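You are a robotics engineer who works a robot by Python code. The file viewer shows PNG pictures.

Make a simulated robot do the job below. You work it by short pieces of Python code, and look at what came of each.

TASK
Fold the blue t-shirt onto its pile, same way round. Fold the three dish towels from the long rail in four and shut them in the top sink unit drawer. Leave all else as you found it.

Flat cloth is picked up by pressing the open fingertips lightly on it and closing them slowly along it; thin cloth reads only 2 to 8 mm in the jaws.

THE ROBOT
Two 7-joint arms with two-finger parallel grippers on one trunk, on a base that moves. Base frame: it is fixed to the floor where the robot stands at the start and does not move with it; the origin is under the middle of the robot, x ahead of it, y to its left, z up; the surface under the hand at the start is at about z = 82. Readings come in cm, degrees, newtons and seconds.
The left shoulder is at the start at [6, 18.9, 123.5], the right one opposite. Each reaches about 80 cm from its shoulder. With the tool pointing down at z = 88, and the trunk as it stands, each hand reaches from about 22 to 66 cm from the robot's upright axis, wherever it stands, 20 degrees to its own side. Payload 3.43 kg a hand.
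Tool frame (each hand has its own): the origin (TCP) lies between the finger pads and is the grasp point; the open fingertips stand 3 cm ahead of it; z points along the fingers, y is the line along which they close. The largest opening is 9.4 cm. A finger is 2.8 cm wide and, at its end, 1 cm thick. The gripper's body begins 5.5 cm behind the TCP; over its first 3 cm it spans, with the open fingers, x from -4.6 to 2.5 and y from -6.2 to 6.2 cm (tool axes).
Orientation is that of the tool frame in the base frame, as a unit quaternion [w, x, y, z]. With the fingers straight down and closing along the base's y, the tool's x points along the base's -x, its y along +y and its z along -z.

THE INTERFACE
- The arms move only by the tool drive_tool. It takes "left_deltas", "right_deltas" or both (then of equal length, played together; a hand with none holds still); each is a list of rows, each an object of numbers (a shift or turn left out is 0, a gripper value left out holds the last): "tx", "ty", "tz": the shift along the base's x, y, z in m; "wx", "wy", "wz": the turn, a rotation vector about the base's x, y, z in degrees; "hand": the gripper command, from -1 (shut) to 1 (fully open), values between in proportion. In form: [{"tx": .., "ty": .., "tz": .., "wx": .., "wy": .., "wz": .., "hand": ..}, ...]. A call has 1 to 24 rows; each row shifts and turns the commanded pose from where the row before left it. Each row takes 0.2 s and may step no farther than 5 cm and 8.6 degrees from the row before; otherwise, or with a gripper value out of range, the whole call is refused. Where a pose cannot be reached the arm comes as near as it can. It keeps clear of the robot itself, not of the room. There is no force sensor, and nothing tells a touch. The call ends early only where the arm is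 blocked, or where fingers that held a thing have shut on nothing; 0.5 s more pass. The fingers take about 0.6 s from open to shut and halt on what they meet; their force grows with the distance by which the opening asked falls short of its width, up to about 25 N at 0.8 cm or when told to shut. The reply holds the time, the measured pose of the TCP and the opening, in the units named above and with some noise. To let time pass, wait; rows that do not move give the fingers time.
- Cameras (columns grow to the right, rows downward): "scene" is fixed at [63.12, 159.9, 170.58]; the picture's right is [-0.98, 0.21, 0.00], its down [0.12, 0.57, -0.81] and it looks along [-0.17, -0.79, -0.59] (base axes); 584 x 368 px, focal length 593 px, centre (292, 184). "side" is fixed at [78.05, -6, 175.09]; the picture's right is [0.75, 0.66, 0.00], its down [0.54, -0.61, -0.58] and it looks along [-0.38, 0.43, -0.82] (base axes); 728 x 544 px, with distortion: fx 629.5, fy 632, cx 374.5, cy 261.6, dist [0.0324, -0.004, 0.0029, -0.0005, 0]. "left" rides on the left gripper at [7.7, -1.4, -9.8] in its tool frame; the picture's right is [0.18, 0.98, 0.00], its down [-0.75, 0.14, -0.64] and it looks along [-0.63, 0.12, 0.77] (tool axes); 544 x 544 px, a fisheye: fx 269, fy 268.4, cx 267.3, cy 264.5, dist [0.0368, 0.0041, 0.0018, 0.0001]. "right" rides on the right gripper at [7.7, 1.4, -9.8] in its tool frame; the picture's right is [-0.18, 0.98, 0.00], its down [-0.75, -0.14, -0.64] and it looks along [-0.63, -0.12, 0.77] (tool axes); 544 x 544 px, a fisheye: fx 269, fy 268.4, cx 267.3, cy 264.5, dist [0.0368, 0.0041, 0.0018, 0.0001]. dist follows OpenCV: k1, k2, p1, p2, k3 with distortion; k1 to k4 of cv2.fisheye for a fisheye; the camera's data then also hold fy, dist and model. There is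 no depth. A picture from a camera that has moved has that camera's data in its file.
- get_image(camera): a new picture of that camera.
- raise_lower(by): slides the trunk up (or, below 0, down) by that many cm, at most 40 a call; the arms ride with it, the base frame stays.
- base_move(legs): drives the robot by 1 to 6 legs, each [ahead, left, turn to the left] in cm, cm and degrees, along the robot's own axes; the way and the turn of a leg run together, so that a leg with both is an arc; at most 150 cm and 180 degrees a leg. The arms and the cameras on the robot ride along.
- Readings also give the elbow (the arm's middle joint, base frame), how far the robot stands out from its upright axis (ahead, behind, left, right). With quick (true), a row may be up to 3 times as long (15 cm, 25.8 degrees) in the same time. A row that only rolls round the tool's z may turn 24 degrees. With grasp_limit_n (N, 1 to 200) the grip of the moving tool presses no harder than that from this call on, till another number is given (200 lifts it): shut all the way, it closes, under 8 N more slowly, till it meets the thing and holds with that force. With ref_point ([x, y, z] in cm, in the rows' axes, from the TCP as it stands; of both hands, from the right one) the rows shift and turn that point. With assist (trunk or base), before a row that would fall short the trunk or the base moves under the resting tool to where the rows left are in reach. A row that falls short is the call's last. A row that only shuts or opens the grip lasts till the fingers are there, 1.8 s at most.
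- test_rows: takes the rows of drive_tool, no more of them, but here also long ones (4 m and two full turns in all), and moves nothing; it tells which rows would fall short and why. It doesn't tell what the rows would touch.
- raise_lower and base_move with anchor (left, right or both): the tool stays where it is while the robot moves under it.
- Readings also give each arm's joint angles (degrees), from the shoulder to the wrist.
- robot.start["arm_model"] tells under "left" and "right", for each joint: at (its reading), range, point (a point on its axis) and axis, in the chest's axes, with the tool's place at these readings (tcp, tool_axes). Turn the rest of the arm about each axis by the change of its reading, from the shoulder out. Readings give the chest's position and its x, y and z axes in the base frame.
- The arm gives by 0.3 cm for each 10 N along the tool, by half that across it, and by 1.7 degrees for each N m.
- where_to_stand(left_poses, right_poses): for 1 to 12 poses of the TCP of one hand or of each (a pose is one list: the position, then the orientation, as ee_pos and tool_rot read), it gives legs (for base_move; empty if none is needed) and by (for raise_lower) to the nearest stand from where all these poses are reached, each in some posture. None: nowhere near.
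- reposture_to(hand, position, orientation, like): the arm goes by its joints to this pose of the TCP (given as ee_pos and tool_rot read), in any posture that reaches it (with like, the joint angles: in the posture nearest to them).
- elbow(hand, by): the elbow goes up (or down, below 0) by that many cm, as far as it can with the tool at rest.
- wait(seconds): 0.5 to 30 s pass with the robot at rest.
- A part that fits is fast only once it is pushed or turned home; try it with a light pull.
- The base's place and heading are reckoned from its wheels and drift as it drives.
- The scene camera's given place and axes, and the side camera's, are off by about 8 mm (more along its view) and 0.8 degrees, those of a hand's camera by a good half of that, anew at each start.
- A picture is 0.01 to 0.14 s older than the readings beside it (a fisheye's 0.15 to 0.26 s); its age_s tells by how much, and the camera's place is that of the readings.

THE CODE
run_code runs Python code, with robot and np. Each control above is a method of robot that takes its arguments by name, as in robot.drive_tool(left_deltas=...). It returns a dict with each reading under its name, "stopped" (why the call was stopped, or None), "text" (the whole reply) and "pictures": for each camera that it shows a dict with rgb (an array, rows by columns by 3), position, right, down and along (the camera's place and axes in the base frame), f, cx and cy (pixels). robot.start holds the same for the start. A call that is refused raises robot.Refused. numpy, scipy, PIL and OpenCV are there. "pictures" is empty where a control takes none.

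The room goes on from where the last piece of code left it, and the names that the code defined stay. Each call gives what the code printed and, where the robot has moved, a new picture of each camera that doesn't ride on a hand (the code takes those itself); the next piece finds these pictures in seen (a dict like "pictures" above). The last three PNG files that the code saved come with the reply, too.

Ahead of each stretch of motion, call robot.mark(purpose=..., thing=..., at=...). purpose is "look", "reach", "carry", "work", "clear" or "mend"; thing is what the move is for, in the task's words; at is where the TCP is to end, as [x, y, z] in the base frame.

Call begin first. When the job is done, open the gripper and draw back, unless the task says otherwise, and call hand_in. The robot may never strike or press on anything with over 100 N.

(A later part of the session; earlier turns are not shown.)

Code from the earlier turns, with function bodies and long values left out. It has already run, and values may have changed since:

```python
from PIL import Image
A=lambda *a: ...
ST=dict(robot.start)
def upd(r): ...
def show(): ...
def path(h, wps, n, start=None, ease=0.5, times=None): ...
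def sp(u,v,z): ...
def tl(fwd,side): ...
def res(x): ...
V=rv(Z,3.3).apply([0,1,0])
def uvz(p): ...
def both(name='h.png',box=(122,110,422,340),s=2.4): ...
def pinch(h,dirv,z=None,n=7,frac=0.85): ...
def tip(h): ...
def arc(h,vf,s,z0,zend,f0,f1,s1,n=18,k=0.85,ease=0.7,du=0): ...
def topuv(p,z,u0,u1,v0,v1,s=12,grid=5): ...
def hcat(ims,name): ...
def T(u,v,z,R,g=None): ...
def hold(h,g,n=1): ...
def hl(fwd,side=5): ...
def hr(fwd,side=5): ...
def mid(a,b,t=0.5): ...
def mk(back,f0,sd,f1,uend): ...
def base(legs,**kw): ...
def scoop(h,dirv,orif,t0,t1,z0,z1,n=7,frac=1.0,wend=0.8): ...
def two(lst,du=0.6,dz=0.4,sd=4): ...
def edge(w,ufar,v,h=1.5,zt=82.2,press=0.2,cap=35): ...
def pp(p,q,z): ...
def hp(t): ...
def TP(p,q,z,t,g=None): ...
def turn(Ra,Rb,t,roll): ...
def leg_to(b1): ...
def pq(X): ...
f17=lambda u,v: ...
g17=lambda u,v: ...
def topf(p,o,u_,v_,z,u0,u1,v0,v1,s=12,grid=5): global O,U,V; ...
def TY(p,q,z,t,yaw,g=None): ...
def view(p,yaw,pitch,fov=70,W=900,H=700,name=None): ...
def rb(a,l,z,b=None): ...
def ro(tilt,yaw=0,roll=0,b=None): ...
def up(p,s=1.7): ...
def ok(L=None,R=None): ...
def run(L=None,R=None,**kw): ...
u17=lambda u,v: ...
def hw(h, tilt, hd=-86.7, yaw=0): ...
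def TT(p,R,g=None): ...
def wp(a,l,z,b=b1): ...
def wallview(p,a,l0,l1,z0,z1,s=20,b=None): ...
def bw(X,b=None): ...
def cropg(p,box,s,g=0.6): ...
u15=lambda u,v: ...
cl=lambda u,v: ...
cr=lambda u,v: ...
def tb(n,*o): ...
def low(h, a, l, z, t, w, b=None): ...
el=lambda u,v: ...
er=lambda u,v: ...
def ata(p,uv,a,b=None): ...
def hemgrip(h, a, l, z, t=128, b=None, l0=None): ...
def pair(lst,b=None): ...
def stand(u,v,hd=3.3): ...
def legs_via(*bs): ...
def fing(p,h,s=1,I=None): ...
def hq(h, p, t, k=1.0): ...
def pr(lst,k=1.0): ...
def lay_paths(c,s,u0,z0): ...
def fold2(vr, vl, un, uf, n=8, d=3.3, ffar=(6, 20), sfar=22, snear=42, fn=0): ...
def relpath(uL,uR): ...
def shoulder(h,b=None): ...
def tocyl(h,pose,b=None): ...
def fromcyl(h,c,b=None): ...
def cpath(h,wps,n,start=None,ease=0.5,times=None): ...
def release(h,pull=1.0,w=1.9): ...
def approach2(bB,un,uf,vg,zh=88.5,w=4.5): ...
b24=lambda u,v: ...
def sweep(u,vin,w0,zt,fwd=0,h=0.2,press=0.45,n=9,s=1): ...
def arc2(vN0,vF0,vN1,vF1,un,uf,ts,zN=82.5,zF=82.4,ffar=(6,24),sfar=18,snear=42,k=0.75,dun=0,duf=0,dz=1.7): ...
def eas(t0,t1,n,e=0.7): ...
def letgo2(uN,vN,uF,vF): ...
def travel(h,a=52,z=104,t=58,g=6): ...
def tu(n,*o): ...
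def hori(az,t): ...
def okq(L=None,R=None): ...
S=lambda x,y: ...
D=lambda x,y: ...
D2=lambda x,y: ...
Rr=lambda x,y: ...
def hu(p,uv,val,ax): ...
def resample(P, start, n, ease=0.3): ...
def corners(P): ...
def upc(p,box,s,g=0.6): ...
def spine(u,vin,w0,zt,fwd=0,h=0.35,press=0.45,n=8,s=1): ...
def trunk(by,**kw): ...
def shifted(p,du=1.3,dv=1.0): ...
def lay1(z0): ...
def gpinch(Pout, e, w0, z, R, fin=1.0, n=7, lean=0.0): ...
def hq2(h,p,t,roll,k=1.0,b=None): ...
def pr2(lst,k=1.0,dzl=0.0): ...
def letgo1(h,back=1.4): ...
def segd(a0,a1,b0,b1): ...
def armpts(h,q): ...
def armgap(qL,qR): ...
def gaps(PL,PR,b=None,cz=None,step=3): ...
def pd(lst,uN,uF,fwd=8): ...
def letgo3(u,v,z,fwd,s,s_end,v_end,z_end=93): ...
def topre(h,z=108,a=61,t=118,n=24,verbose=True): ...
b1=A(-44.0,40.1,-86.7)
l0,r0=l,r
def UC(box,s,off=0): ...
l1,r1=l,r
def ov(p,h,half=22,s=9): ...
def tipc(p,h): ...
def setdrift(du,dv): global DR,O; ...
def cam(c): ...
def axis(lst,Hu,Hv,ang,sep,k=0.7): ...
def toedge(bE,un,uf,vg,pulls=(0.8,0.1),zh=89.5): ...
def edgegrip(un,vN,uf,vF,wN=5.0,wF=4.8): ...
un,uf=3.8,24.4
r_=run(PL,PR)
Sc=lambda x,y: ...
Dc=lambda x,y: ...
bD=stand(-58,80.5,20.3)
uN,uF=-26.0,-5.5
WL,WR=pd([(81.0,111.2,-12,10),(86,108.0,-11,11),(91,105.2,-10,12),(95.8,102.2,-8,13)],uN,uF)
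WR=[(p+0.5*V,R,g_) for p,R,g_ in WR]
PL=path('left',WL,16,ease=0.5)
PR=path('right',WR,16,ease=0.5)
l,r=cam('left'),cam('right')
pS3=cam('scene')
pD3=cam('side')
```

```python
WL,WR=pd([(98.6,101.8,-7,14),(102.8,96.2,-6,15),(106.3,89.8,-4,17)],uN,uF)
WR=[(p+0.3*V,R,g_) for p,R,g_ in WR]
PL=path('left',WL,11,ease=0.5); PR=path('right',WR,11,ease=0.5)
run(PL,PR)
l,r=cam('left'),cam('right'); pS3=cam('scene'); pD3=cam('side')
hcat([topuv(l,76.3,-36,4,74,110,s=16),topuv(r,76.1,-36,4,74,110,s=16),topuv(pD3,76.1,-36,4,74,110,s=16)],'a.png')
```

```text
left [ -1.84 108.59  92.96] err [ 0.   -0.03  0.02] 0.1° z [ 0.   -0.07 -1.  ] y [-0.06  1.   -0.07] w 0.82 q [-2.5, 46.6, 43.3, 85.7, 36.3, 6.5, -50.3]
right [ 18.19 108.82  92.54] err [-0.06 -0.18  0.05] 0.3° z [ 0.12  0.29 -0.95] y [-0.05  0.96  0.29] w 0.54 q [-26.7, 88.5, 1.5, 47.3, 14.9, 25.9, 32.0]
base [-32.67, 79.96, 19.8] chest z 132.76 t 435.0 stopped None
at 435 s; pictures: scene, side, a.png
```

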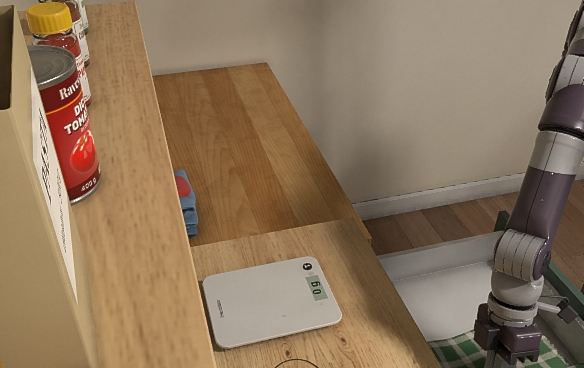

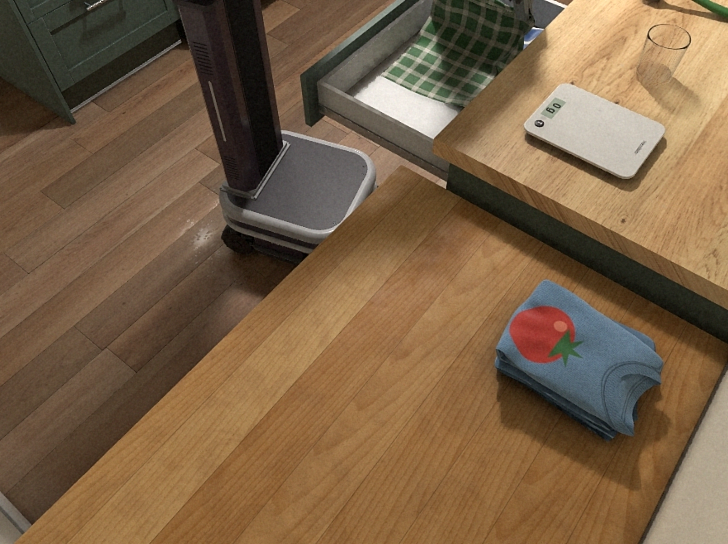

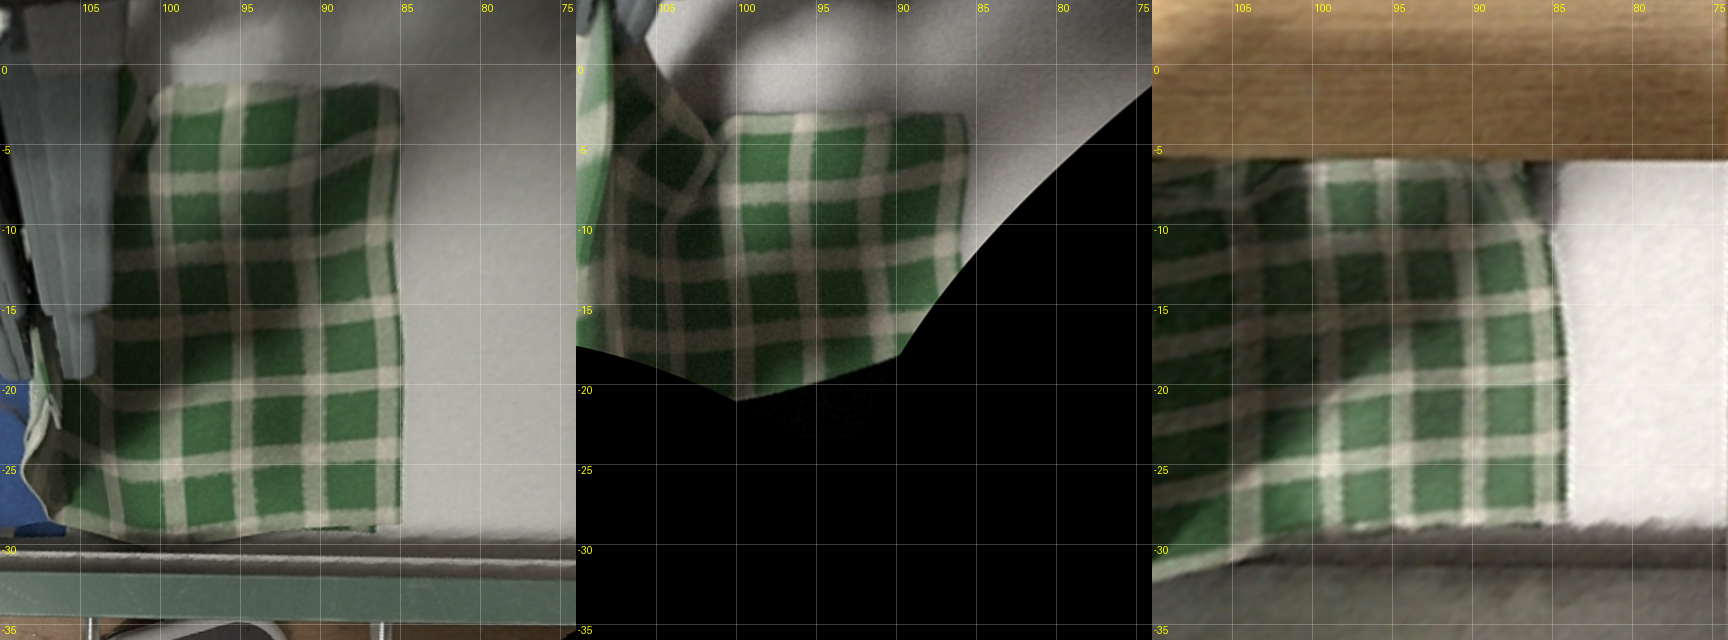

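```python
v0=85.0
WL,WR=pd([(v0+14.3,87.6,-3,17),(v0+8.5,84.3,-1,17),(v0+4.8,80.6,1,17),(v0+2.9,77.7,2,17)],uN,uF)
WR=[(p+0.6*V,R,g_) for p,R,g_ in WR]
PL=path('left',WL,15,ease=0.5); PR=path('right',WR,15,ease=0.5)
print([x[0] for x in gaps(PL,PR,step=2)])
robot.mark(purpose='work',thing='green checked dish towel',at=list(map(float,WR[-1][0])))
run(PL,PR); print(armgap(ST['left_joint angles'],ST['right_joint angles']))
l,r=cam('left'),cam('right'); pS3=cam('scene'); pD3=cam('side')
hcat([up(l,1.5),up(r,1.5)],'h.png'); cropg(pD3,(350,0,550,140),6).save('a.png')
```

```text
[17.9, 17.6, 17.1, 16.2, 14.7, 13.3, 12.4, 12.0]
left [-0.78 89.81 80.88] err [-0.01 -0.13  0.03] 0.3° z [ 0.    0.03 -1.  ] y [-0.06  1.    0.03] w 0.78 q [-38.4, 89.7, 3.1, 88.7, 58.2, -2.2, -36.2]
right [19.25 90.72 80.37] err [-0.04 -0.21 -0.02] 0.3° z [ 0.12  0.29 -0.95] y [-0.05  0.96  0.29] w 0.54 q [-8.6, 86.5, 31.2, 38.6, 52.0, 14.5, -23.1]
base [-32.67, 79.96, 19.8] chest z 132.75 t 439.7 stopped None
(np.float64(12.0), 3, 3)
at 440 s; pictures: scene, side, h.png, a.png
```

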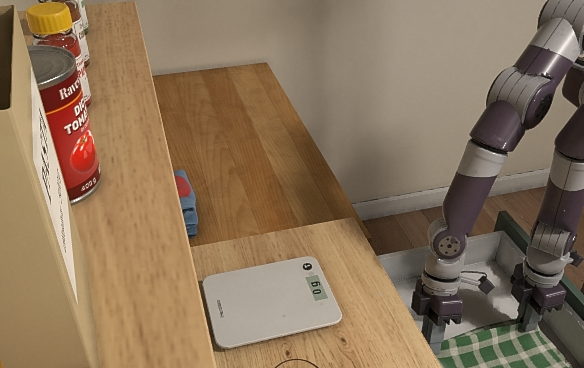

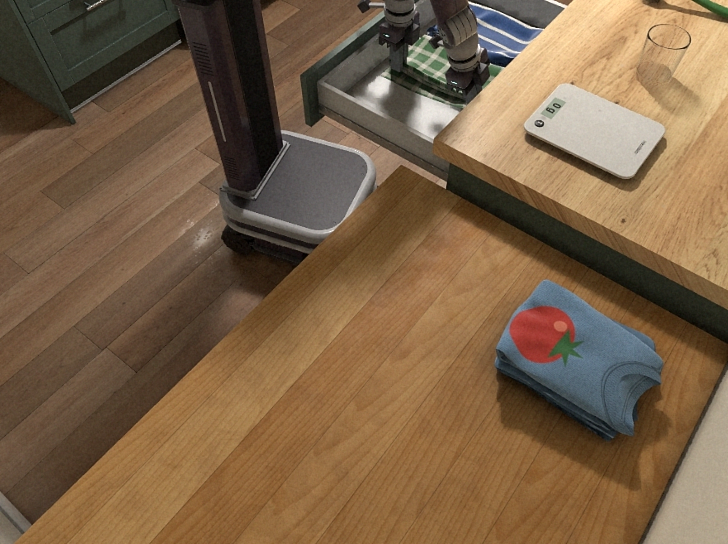

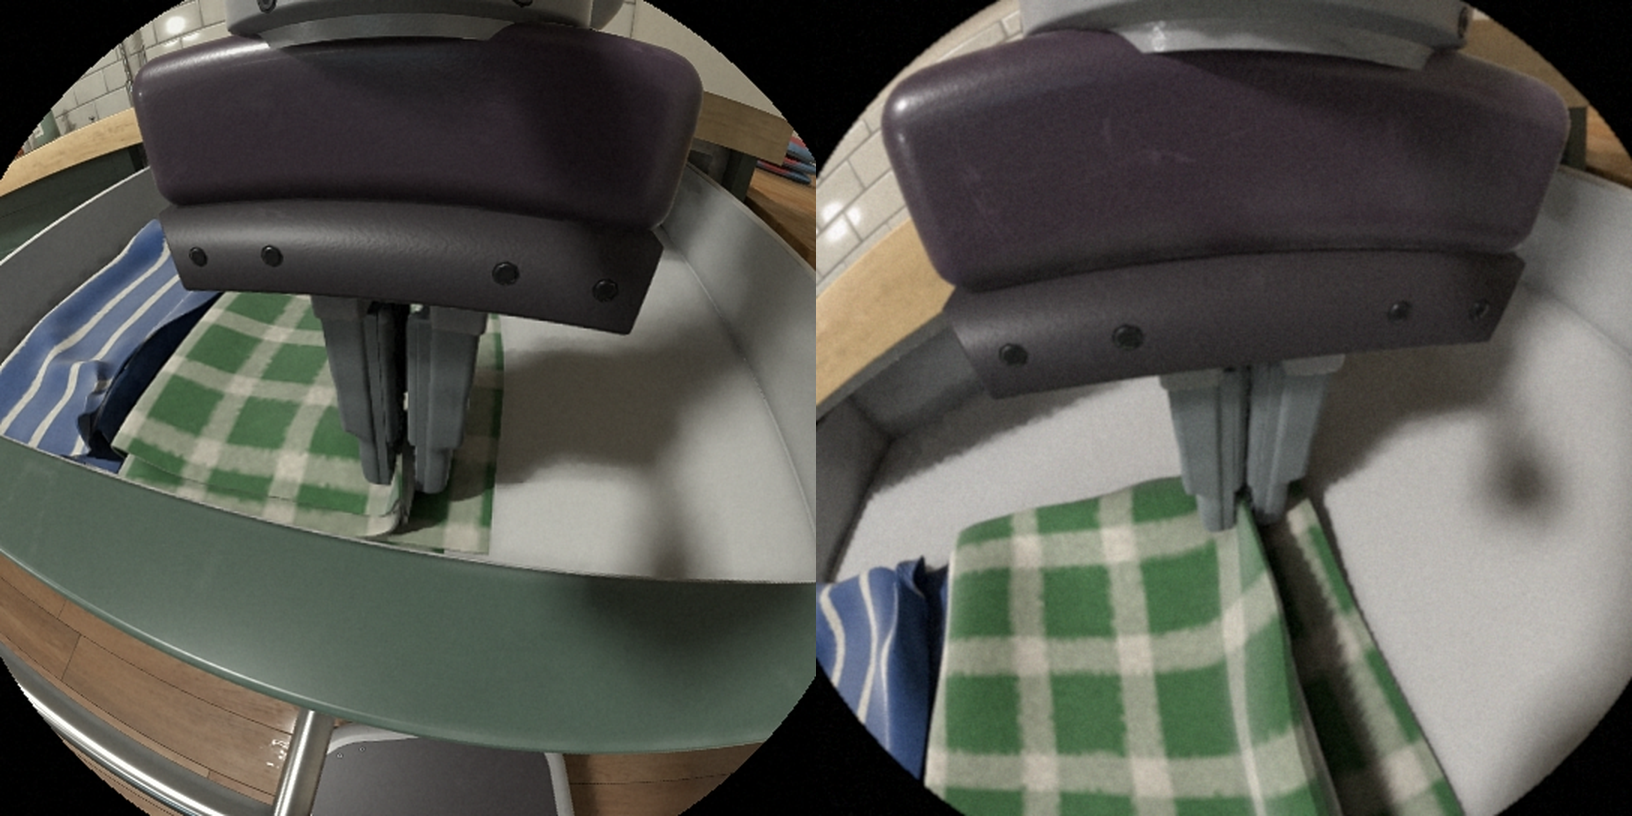

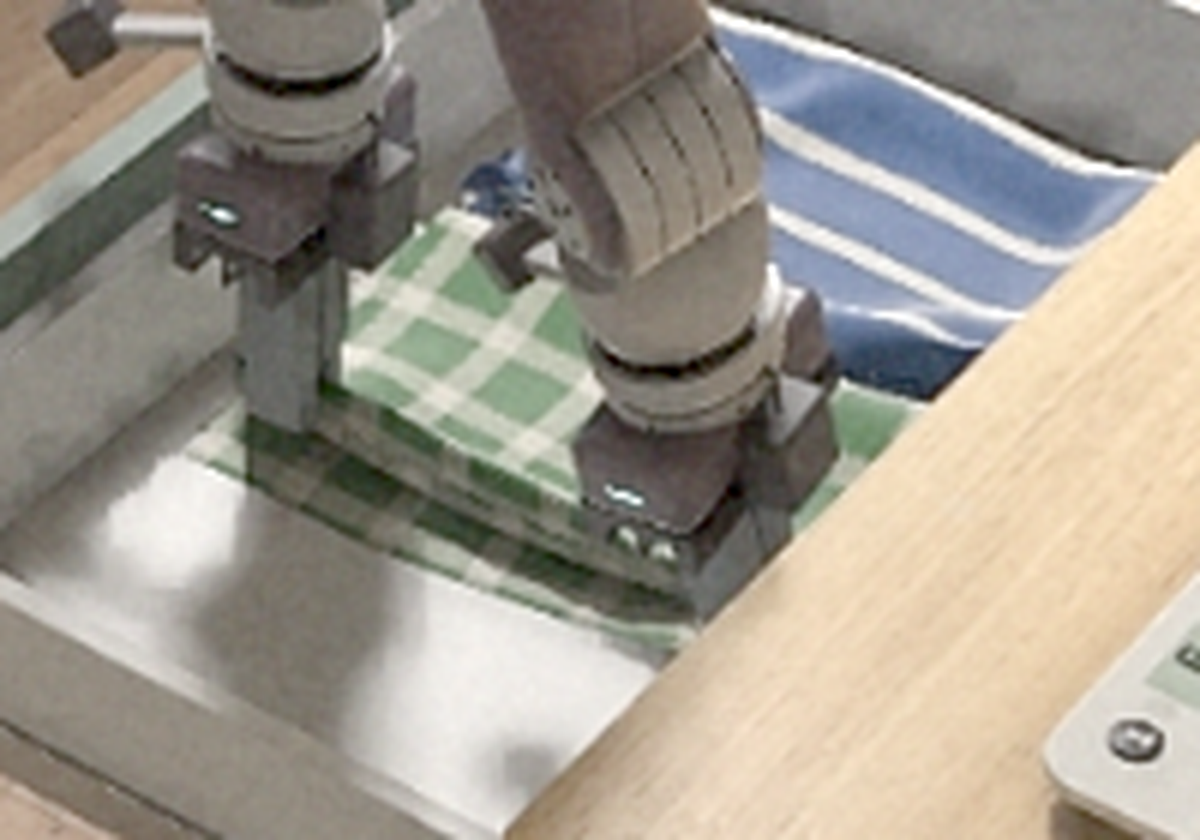

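```python
def letgo3(u,v,z,fwd,s,s_end,v_end,z_end=93):
    P=[T(u,v-0.3,z,tl(fwd,s),1.7),T(u,v-1.1,z+0.1,tl(fwd,s),3.2),T(u,v-1.8,z+1.0,tl(fwd,s),4.0),T(u,v-2.2,z+3.2,tl(fwd,s),4.2)]
    return P+path('left',[T(u,v_end,z_end,tl(fwd,s_end),4.5)],7,start=P[-1],ease=0.3)
PL=letgo3(uN,v0+2.9,77.85,0,2,-3,v0+5); PR=letgo3(uF,v0+3.5,77.55,8,17,8,v0)
print([x[0] for x in gaps(PL,PR,step=2)])
robot.mark(purpose='clear',thing='green checked dish towel',at=list(map(float,PR[-1][0])))
run(PL,PR)
l,r=cam('left'),cam('right'); pS3=cam('scene'); pD3=cam('side')
hcat([up(l,1.5),up(r,1.5)],'h.png')
hcat([topuv(l,77.5,-36,4,74,110,s=16),topuv(r,77.5,-36,4,74,110,s=16),topuv(pD3,77.5,-36,4,74,110,s=16)],'a.png')
```

```text
[12.0, 11.8, 12.3, 13.8, 15.4, 16.4]
left [-0.98 92.24 96.08] err [-0.08 -0.05  0.08] 0.3° z [ 0.   -0.05 -1.  ] y [-0.06  1.   -0.05] w 4.32 q [-31.8, 49.7, 24.0, 103.7, 57.7, 3.1, -42.4]
right [19.44 87.68 95.92] err [-0.03 -0.21 -0.02] 0.3° z [ 0.13  0.15 -0.98] y [-0.06  0.99  0.14] w 4.56 q [-8.4, 62.4, 11.3, 87.3, 26.6, 9.1, -0.2]
base [-32.67, 79.96, 19.8] chest z 132.09 t 442.3 stopped None
at 442 s; pictures: scene, side, h.png, a.png
```

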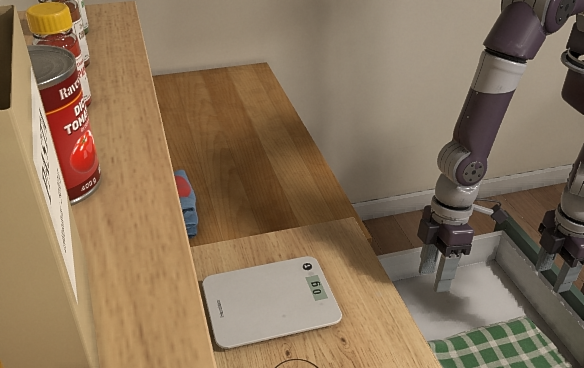

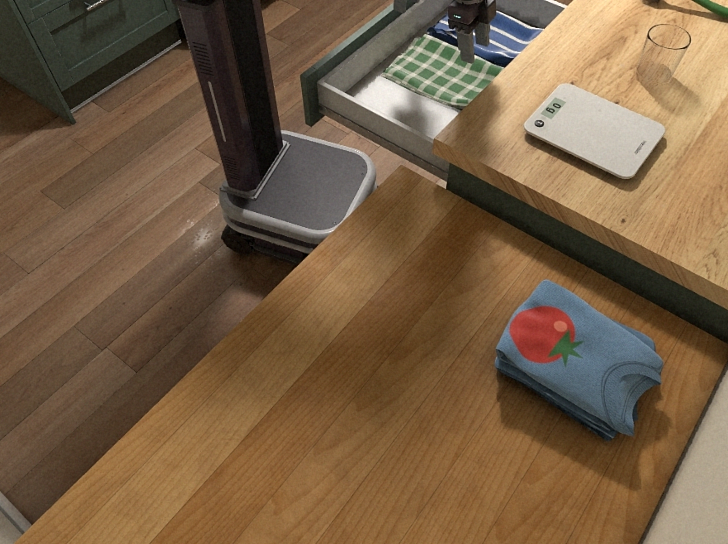

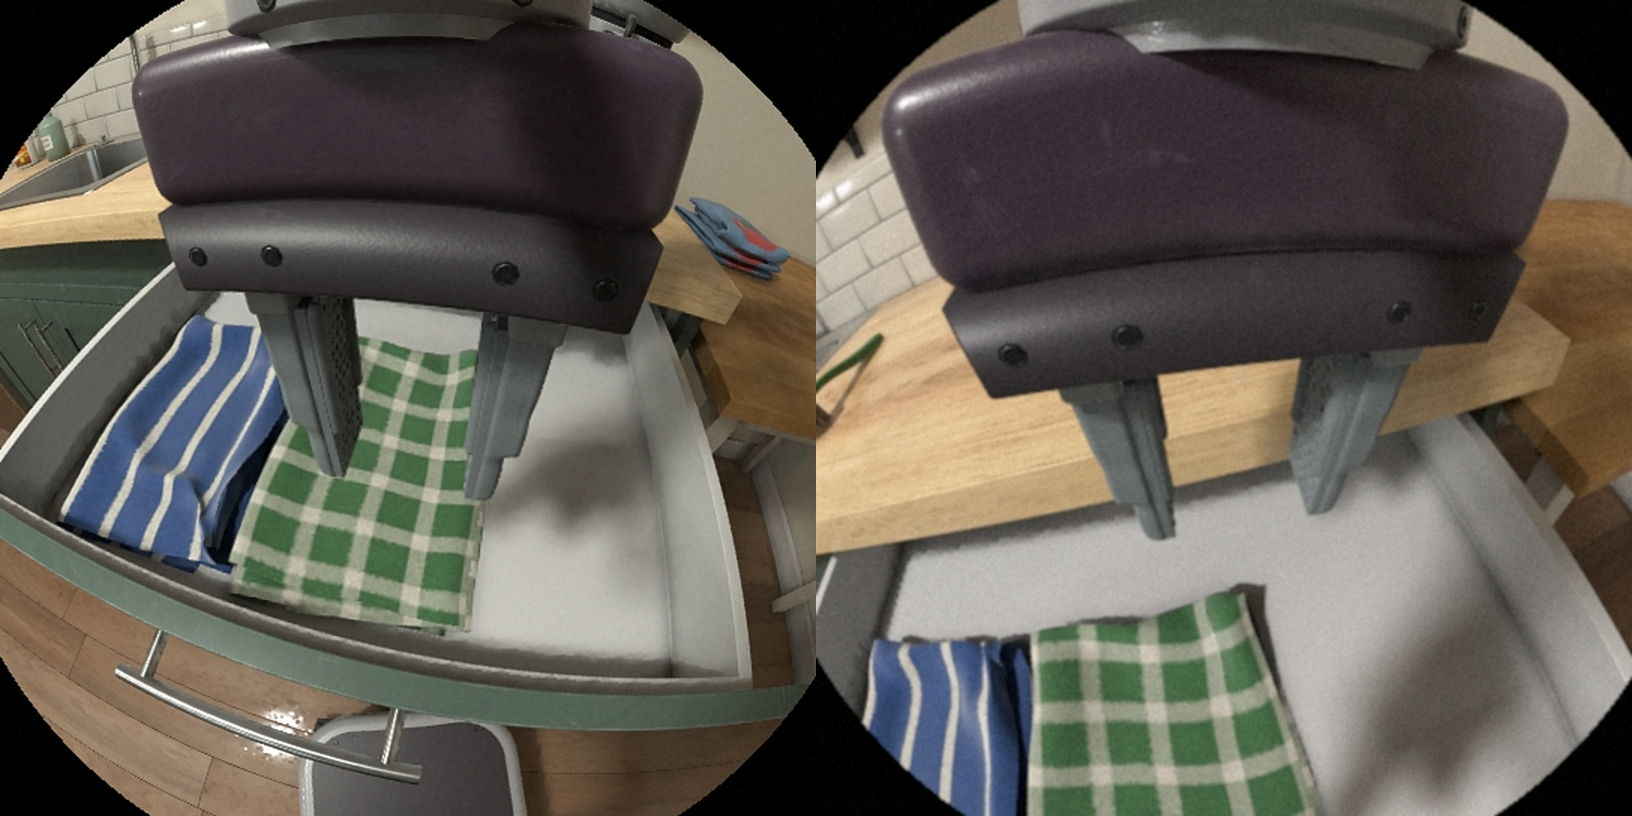

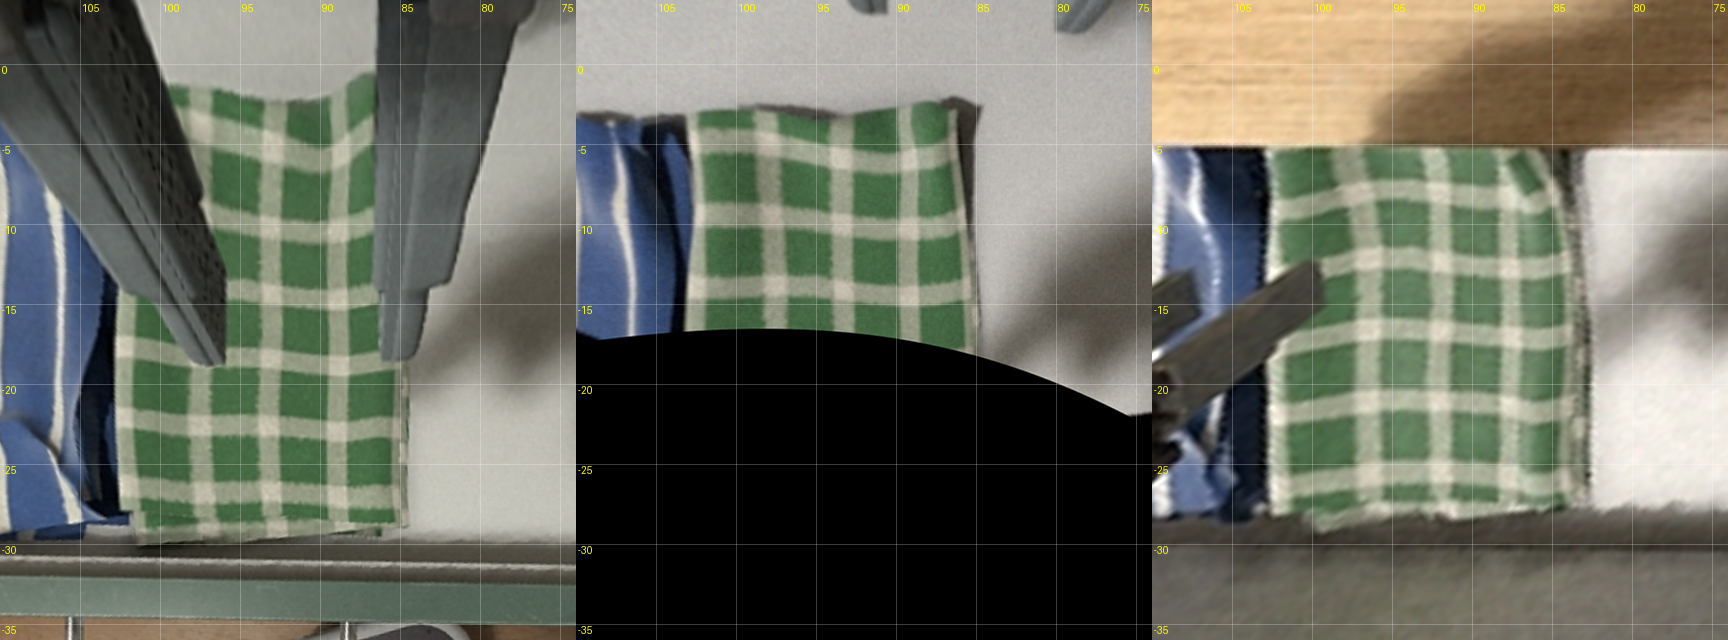

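```python
hcat([wallview(r0,71.5,-60,-10,92,135,14,b1),wallview(r1,71.5,-60,-10,92,135,14,b1)],'a.png')
PL=topre('left',z=106.5); PR=topre('right',z=106.5)
if PL and PR: print(ok(PL,PR),[x[0] for x in gaps(PL,PR)])
```

```text
left 0.12 0.5 6 True [2.1 7.4] min z 93.9 over worktop 100.4
right 0.12 0.5 6 True [1.7 7.7] min z 93.6 over worktop 96.5
True [17.9, 18.1, 16.2, 15.3, 16.0, 18.4, 21.8, 25.5]
at 442 s; pictures: scene, side, a.png
```

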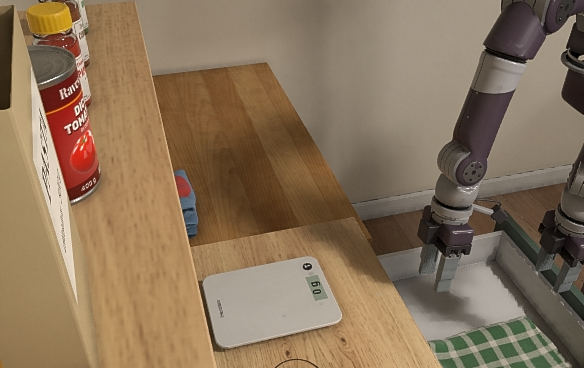

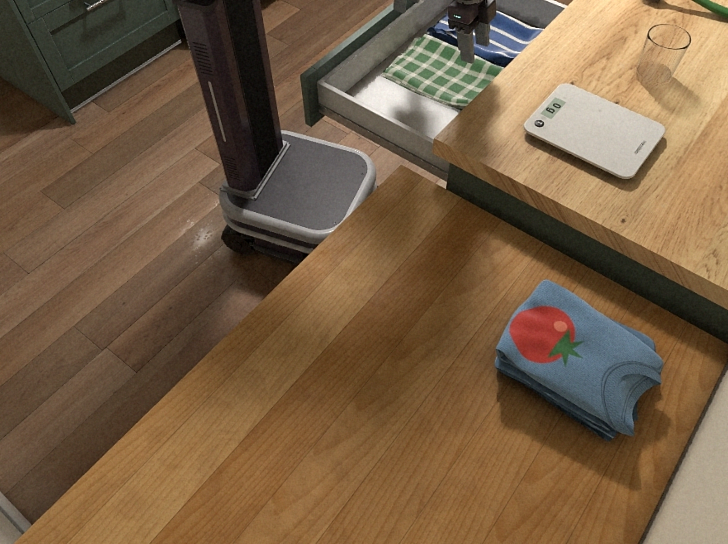

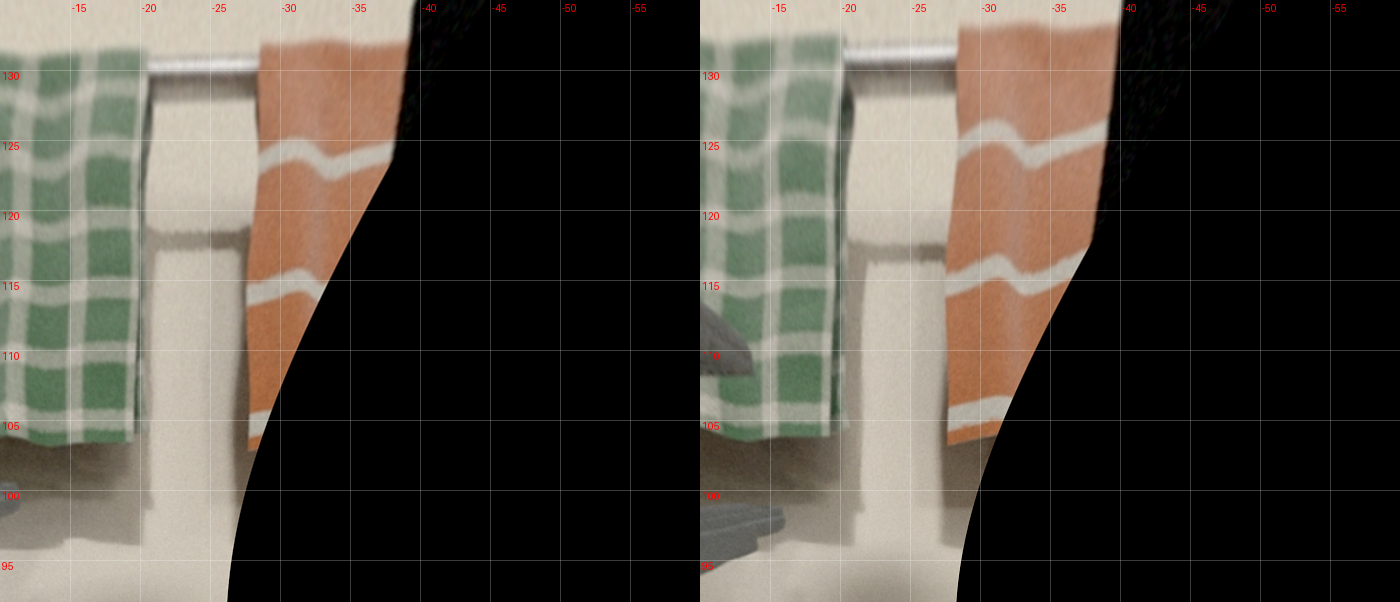

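```python
b1g=b1.copy(); p=rb(3.0,-43.9,0,b1g); b1=A(p[0],p[1],-86.7); print(b1,uvz(p))
robot.mark(purpose='reach',thing='orange striped dish towel',at=list(map(float,rb(58,-14,97,b1))))
r_=run(PL,PR); assert not r_['stopped']
base(legs_via(stand(-88,62,-40),b1))
trunk(123.8-ST['chest position'][2])
l,r=cam('left'),cam('right')
hcat([up(l,1.5),up(r,1.5)],'h.png')
hcat([wallview(l,68.5,-25,25,92,135,16,b1),wallview(r,68.5,-25,25,92,135,16,b1)],'a.png')
print(bw(tip('left')),bw(tip('right')))
```

```text
[-87.65  34.58 -86.7 ] [-115.93   37.53    0.  ]
left [ 17.44 112.75 105.12] err [-0.05 -0.15  0.03] 0.0° z [0.83 0.3  0.47] y [-0.44 -0.16  0.88] w 4.32 q [-8.9, 78.8, 62.5, 20.9, 7.9, -100.5, -92.7]
right [ 26.98  86.42 104.99] err [ 0.01 -0.13 -0.1 ] 0.1° z [0.83 0.3  0.47] y [ 0.44  0.16 -0.88] w 4.56 q [-7.4, 78.9, 65.7, 15.8, 6.7, -98.6, -92.6]
base [-32.67, 79.96, 19.8] chest z 131.71 t 449.0 stopped None
left [-70.03 -22.46 105.14] err [0. 0. 0.] 0.0° z [ 0.06 -0.88  0.47] y [-0.03  0.47  0.88] w 4.32 q [-8.8, 78.7, 62.5, 20.9, 7.8, -100.4, -92.7]
right [-98.08 -24.23 104.99] err [0. 0. 0.] 0.0° z [ 0.06 -0.88  0.47] y [ 0.03 -0.47 -0.88] w 4.56 q [-7.4, 78.7, 65.9, 15.9, 6.7, -98.7, -92.6]
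base [-87.44, 34.96, -86.2] chest z 131.73 t 454.5 stopped None
left [-69.88 -22.41  97.24] err [0. 0. 0.] 0.0° z [ 0.06 -0.88  0.47] y [-0.03  0.47  0.88] w 4.32 q [-8.7, 80.5, 60.8, 20.8, 7.7, -100.5, -92.7]
right [-97.94 -24.2   97.09] err [0. 0. 0.] 0.0° z [ 0.06 -0.88  0.47] y [ 0.03 -0.47 -0.88] w 4.56 q [-7.4, 80.5, 64.2, 15.9, 6.7, -98.8, -92.6]
base [-87.44, 34.96, -86.2] chest z 124.3 t 456.0 stopped None
[60.6 14.5 98.7] [ 60.7 -13.6  98.5]
at 456 s; pictures: scene, side, h.png, a.png
```

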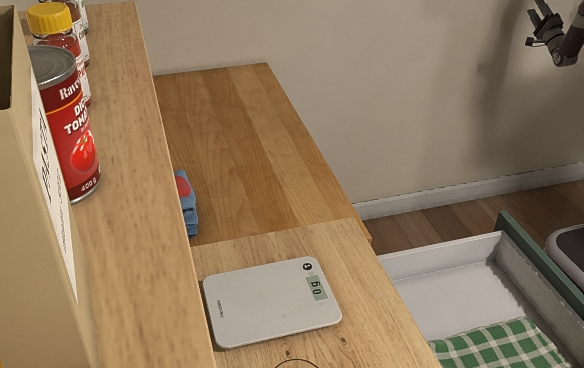

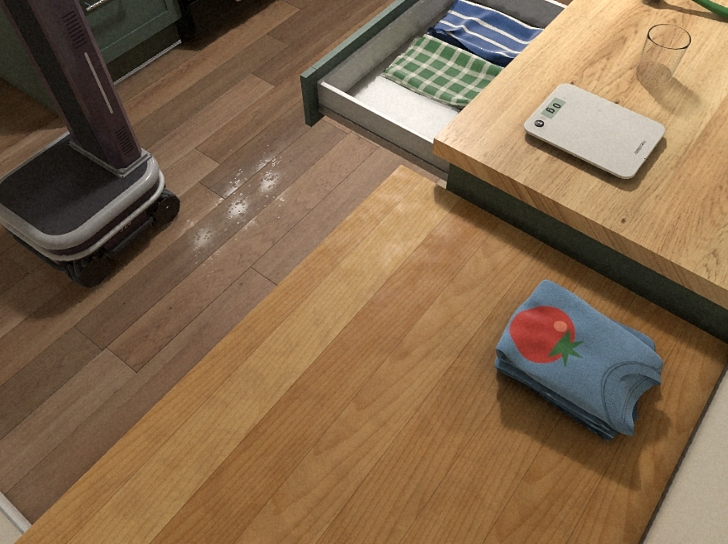

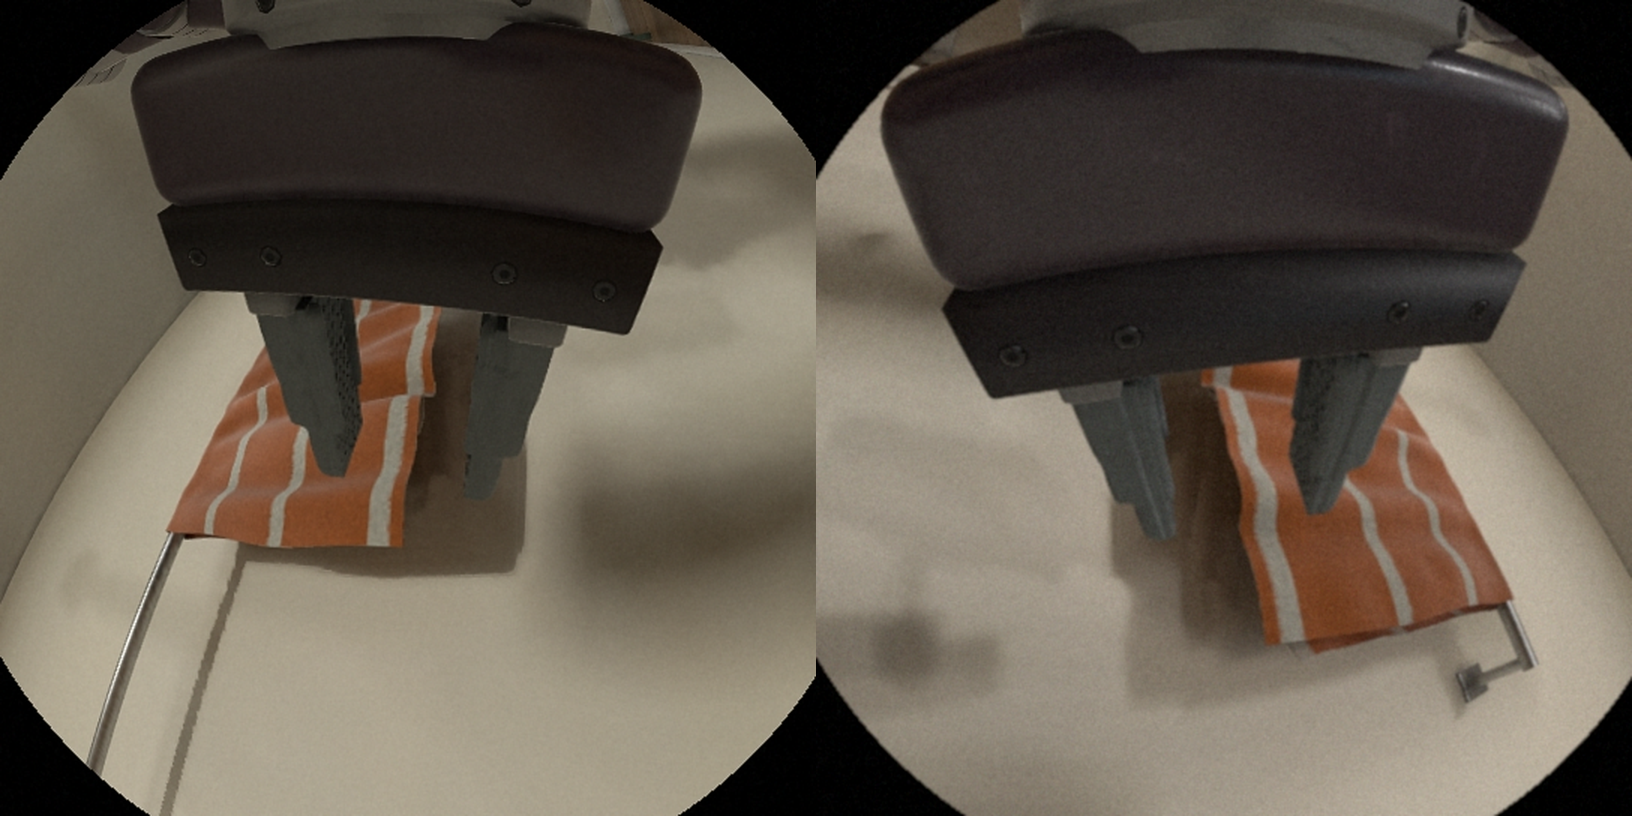

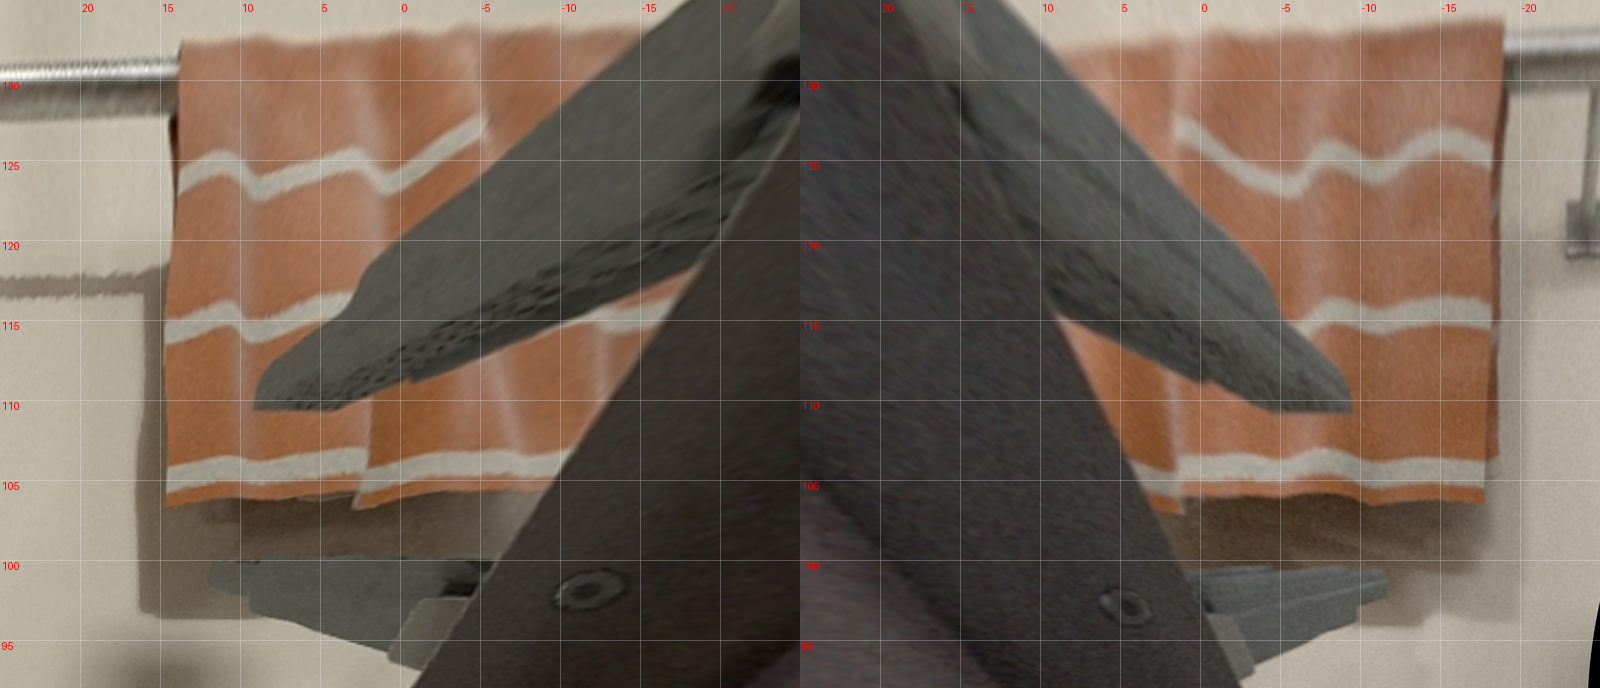

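```python
l0,r0=cam('left'),cam('right'); sc=cam('scene'); sd=cam('side')
show()
hcat([up(l0,1.5),up(r0,1.5)],'a.png')
hcat([wallview(l0,68,-25,25,95,135,16),wallview(r0,67.5,-25,25,95,135,16)],'b.png')
hcat([Image.fromarray(sc['rgb']),Image.fromarray(sd['rgb'])],'c.png')
```

```text
left [-69.88 -22.41  97.24] err [0. 0. 0.] 0.0° z [ 0.06 -0.88  0.47] y [-0.03  0.47  0.88] w 4.32 q [-8.7, 80.5, 60.8, 20.8, 7.7, -100.5, -92.7]
right [-97.94 -24.2   97.09] err [0. 0. 0.] 0.0° z [ 0.06 -0.88  0.47] y [ 0.03 -0.47 -0.88] w 4.56 q [-7.4, 80.5, 64.2, 15.9, 6.7, -98.8, -92.6]
base [-87.44, 34.96, -86.2] chest z 124.3 t 456.0 stopped None
at 456 s; pictures: a.png, b.png, c.png
```

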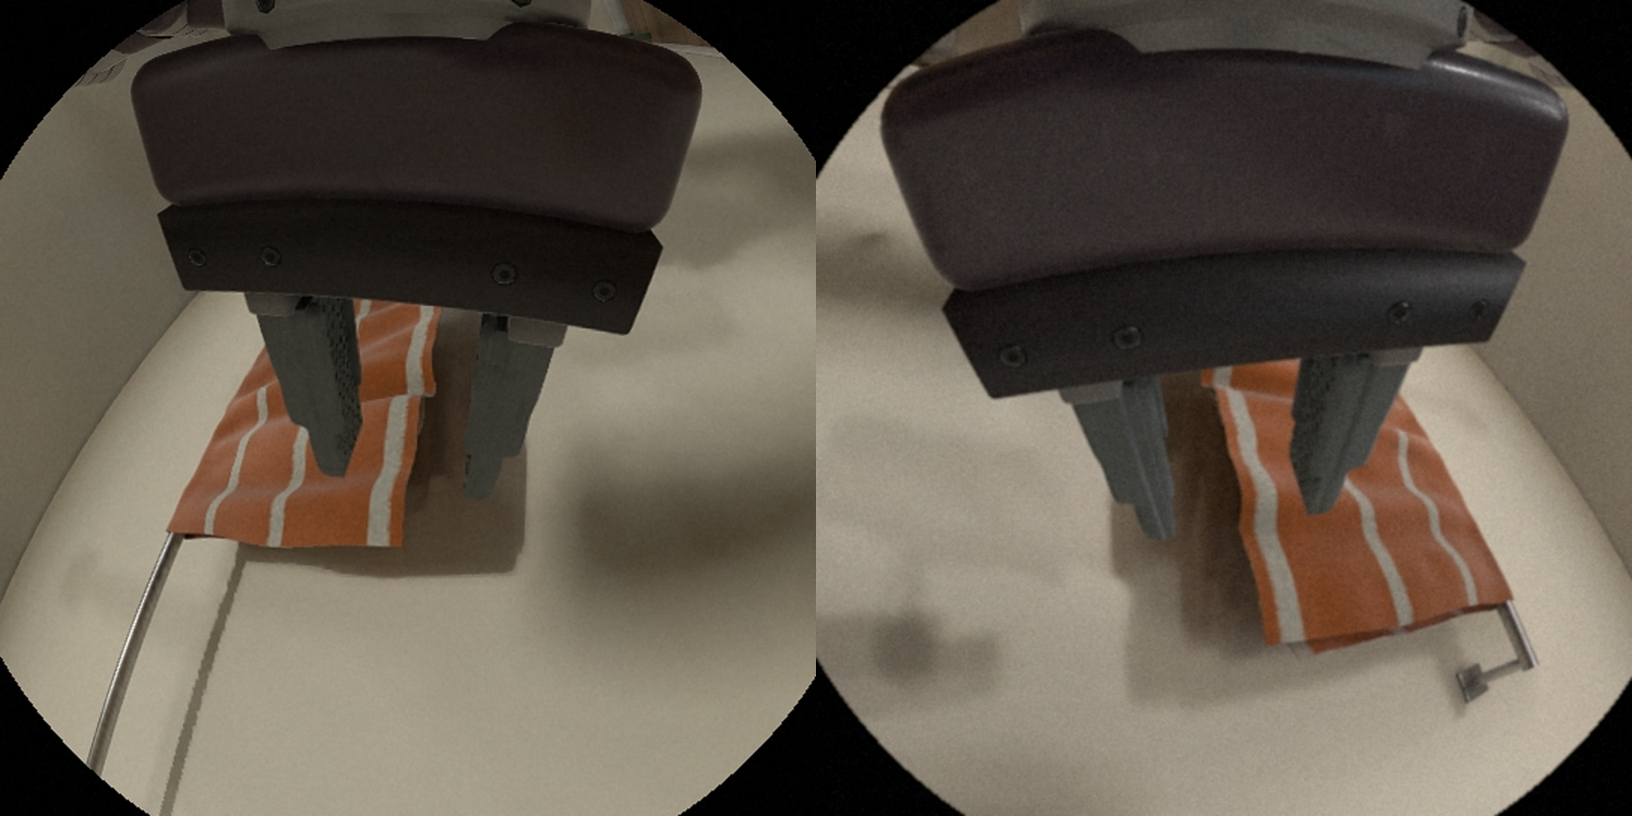

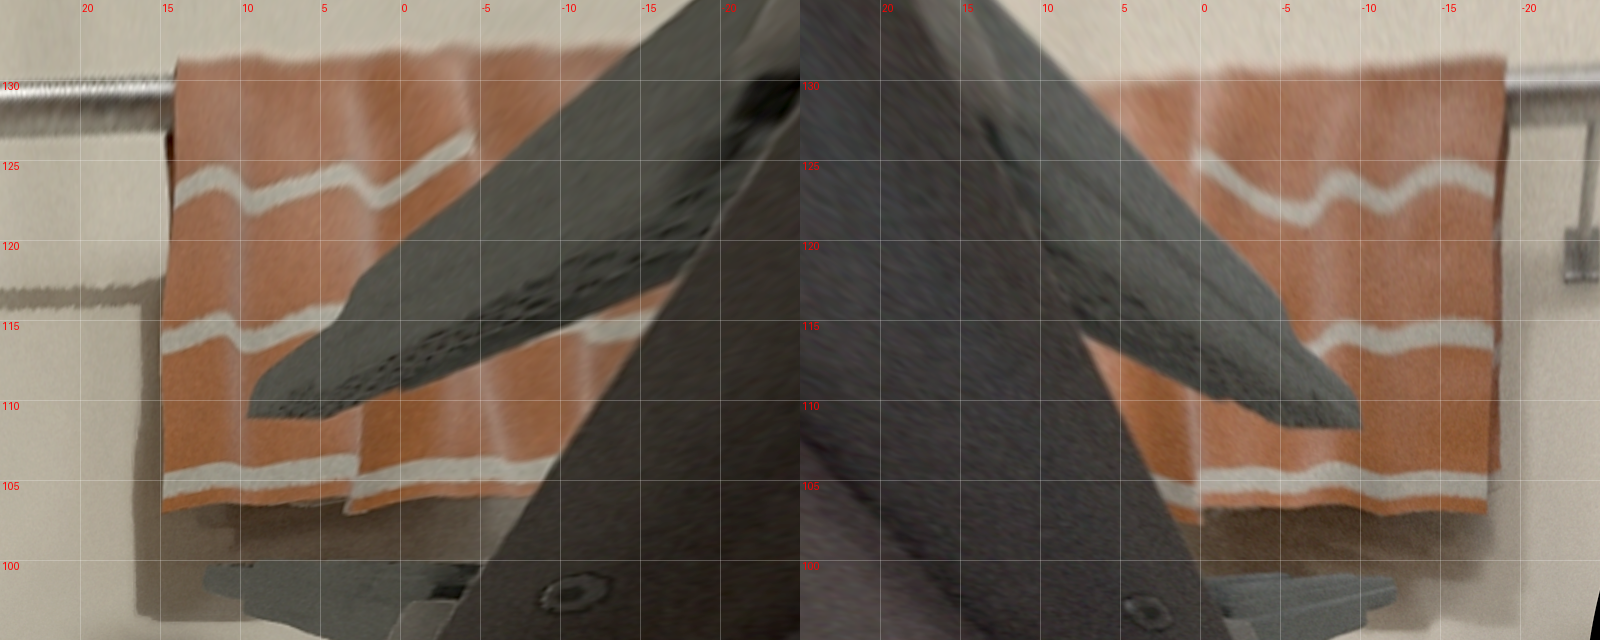

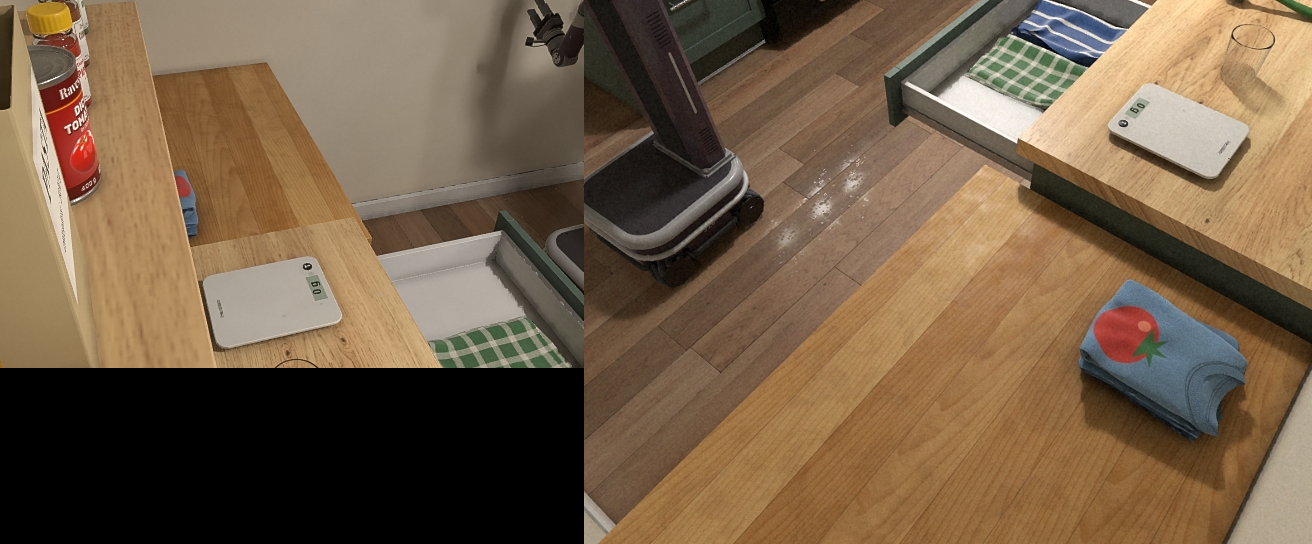

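```python
PL=path('left',[low('left',67.7,12.3,99.5,128,4.5)],7); PR=path('right',[low('right',67.0,-15.3,99.4,128,4.5)],7)
print(ok(PL,PR), gaps(PL,PR))
robot.mark(purpose='reach',thing='orange dish towel',at=[float(x) for x in PL[-1][0]])
run(PL,PR)
l1,r1=cam('left'),cam('right')
hcat([up(l1,1.5),up(r1,1.5)],'a.png')
```

```text
True [(28.0, np.float64(0.0)), (27.8, np.float64(0.0)), (27.6, np.float64(0.0))]
left [-71.77 -28.56  99.45] err [-0.08 -0.    0.02] 0.3° z [ 0.05 -0.79  0.61] y [-0.03  0.61  0.79] w 4.32 q [-10.1, 100.9, 34.2, 10.2, 7.8, -93.6, -95.4]
right [-99.36 -29.43  99.34] err [-0.07  0.02  0.01] 0.1° z [ 0.04 -0.79  0.62] y [ 0.04 -0.61 -0.79] w 4.56 q [-3.9, 96.8, 41.4, 9.6, 3.5, -96.0, -92.2]
base [-87.44, 34.96, -86.2] chest z 123.92 t 457.9 stopped None
at 458 s; pictures: scene, side, a.png
```

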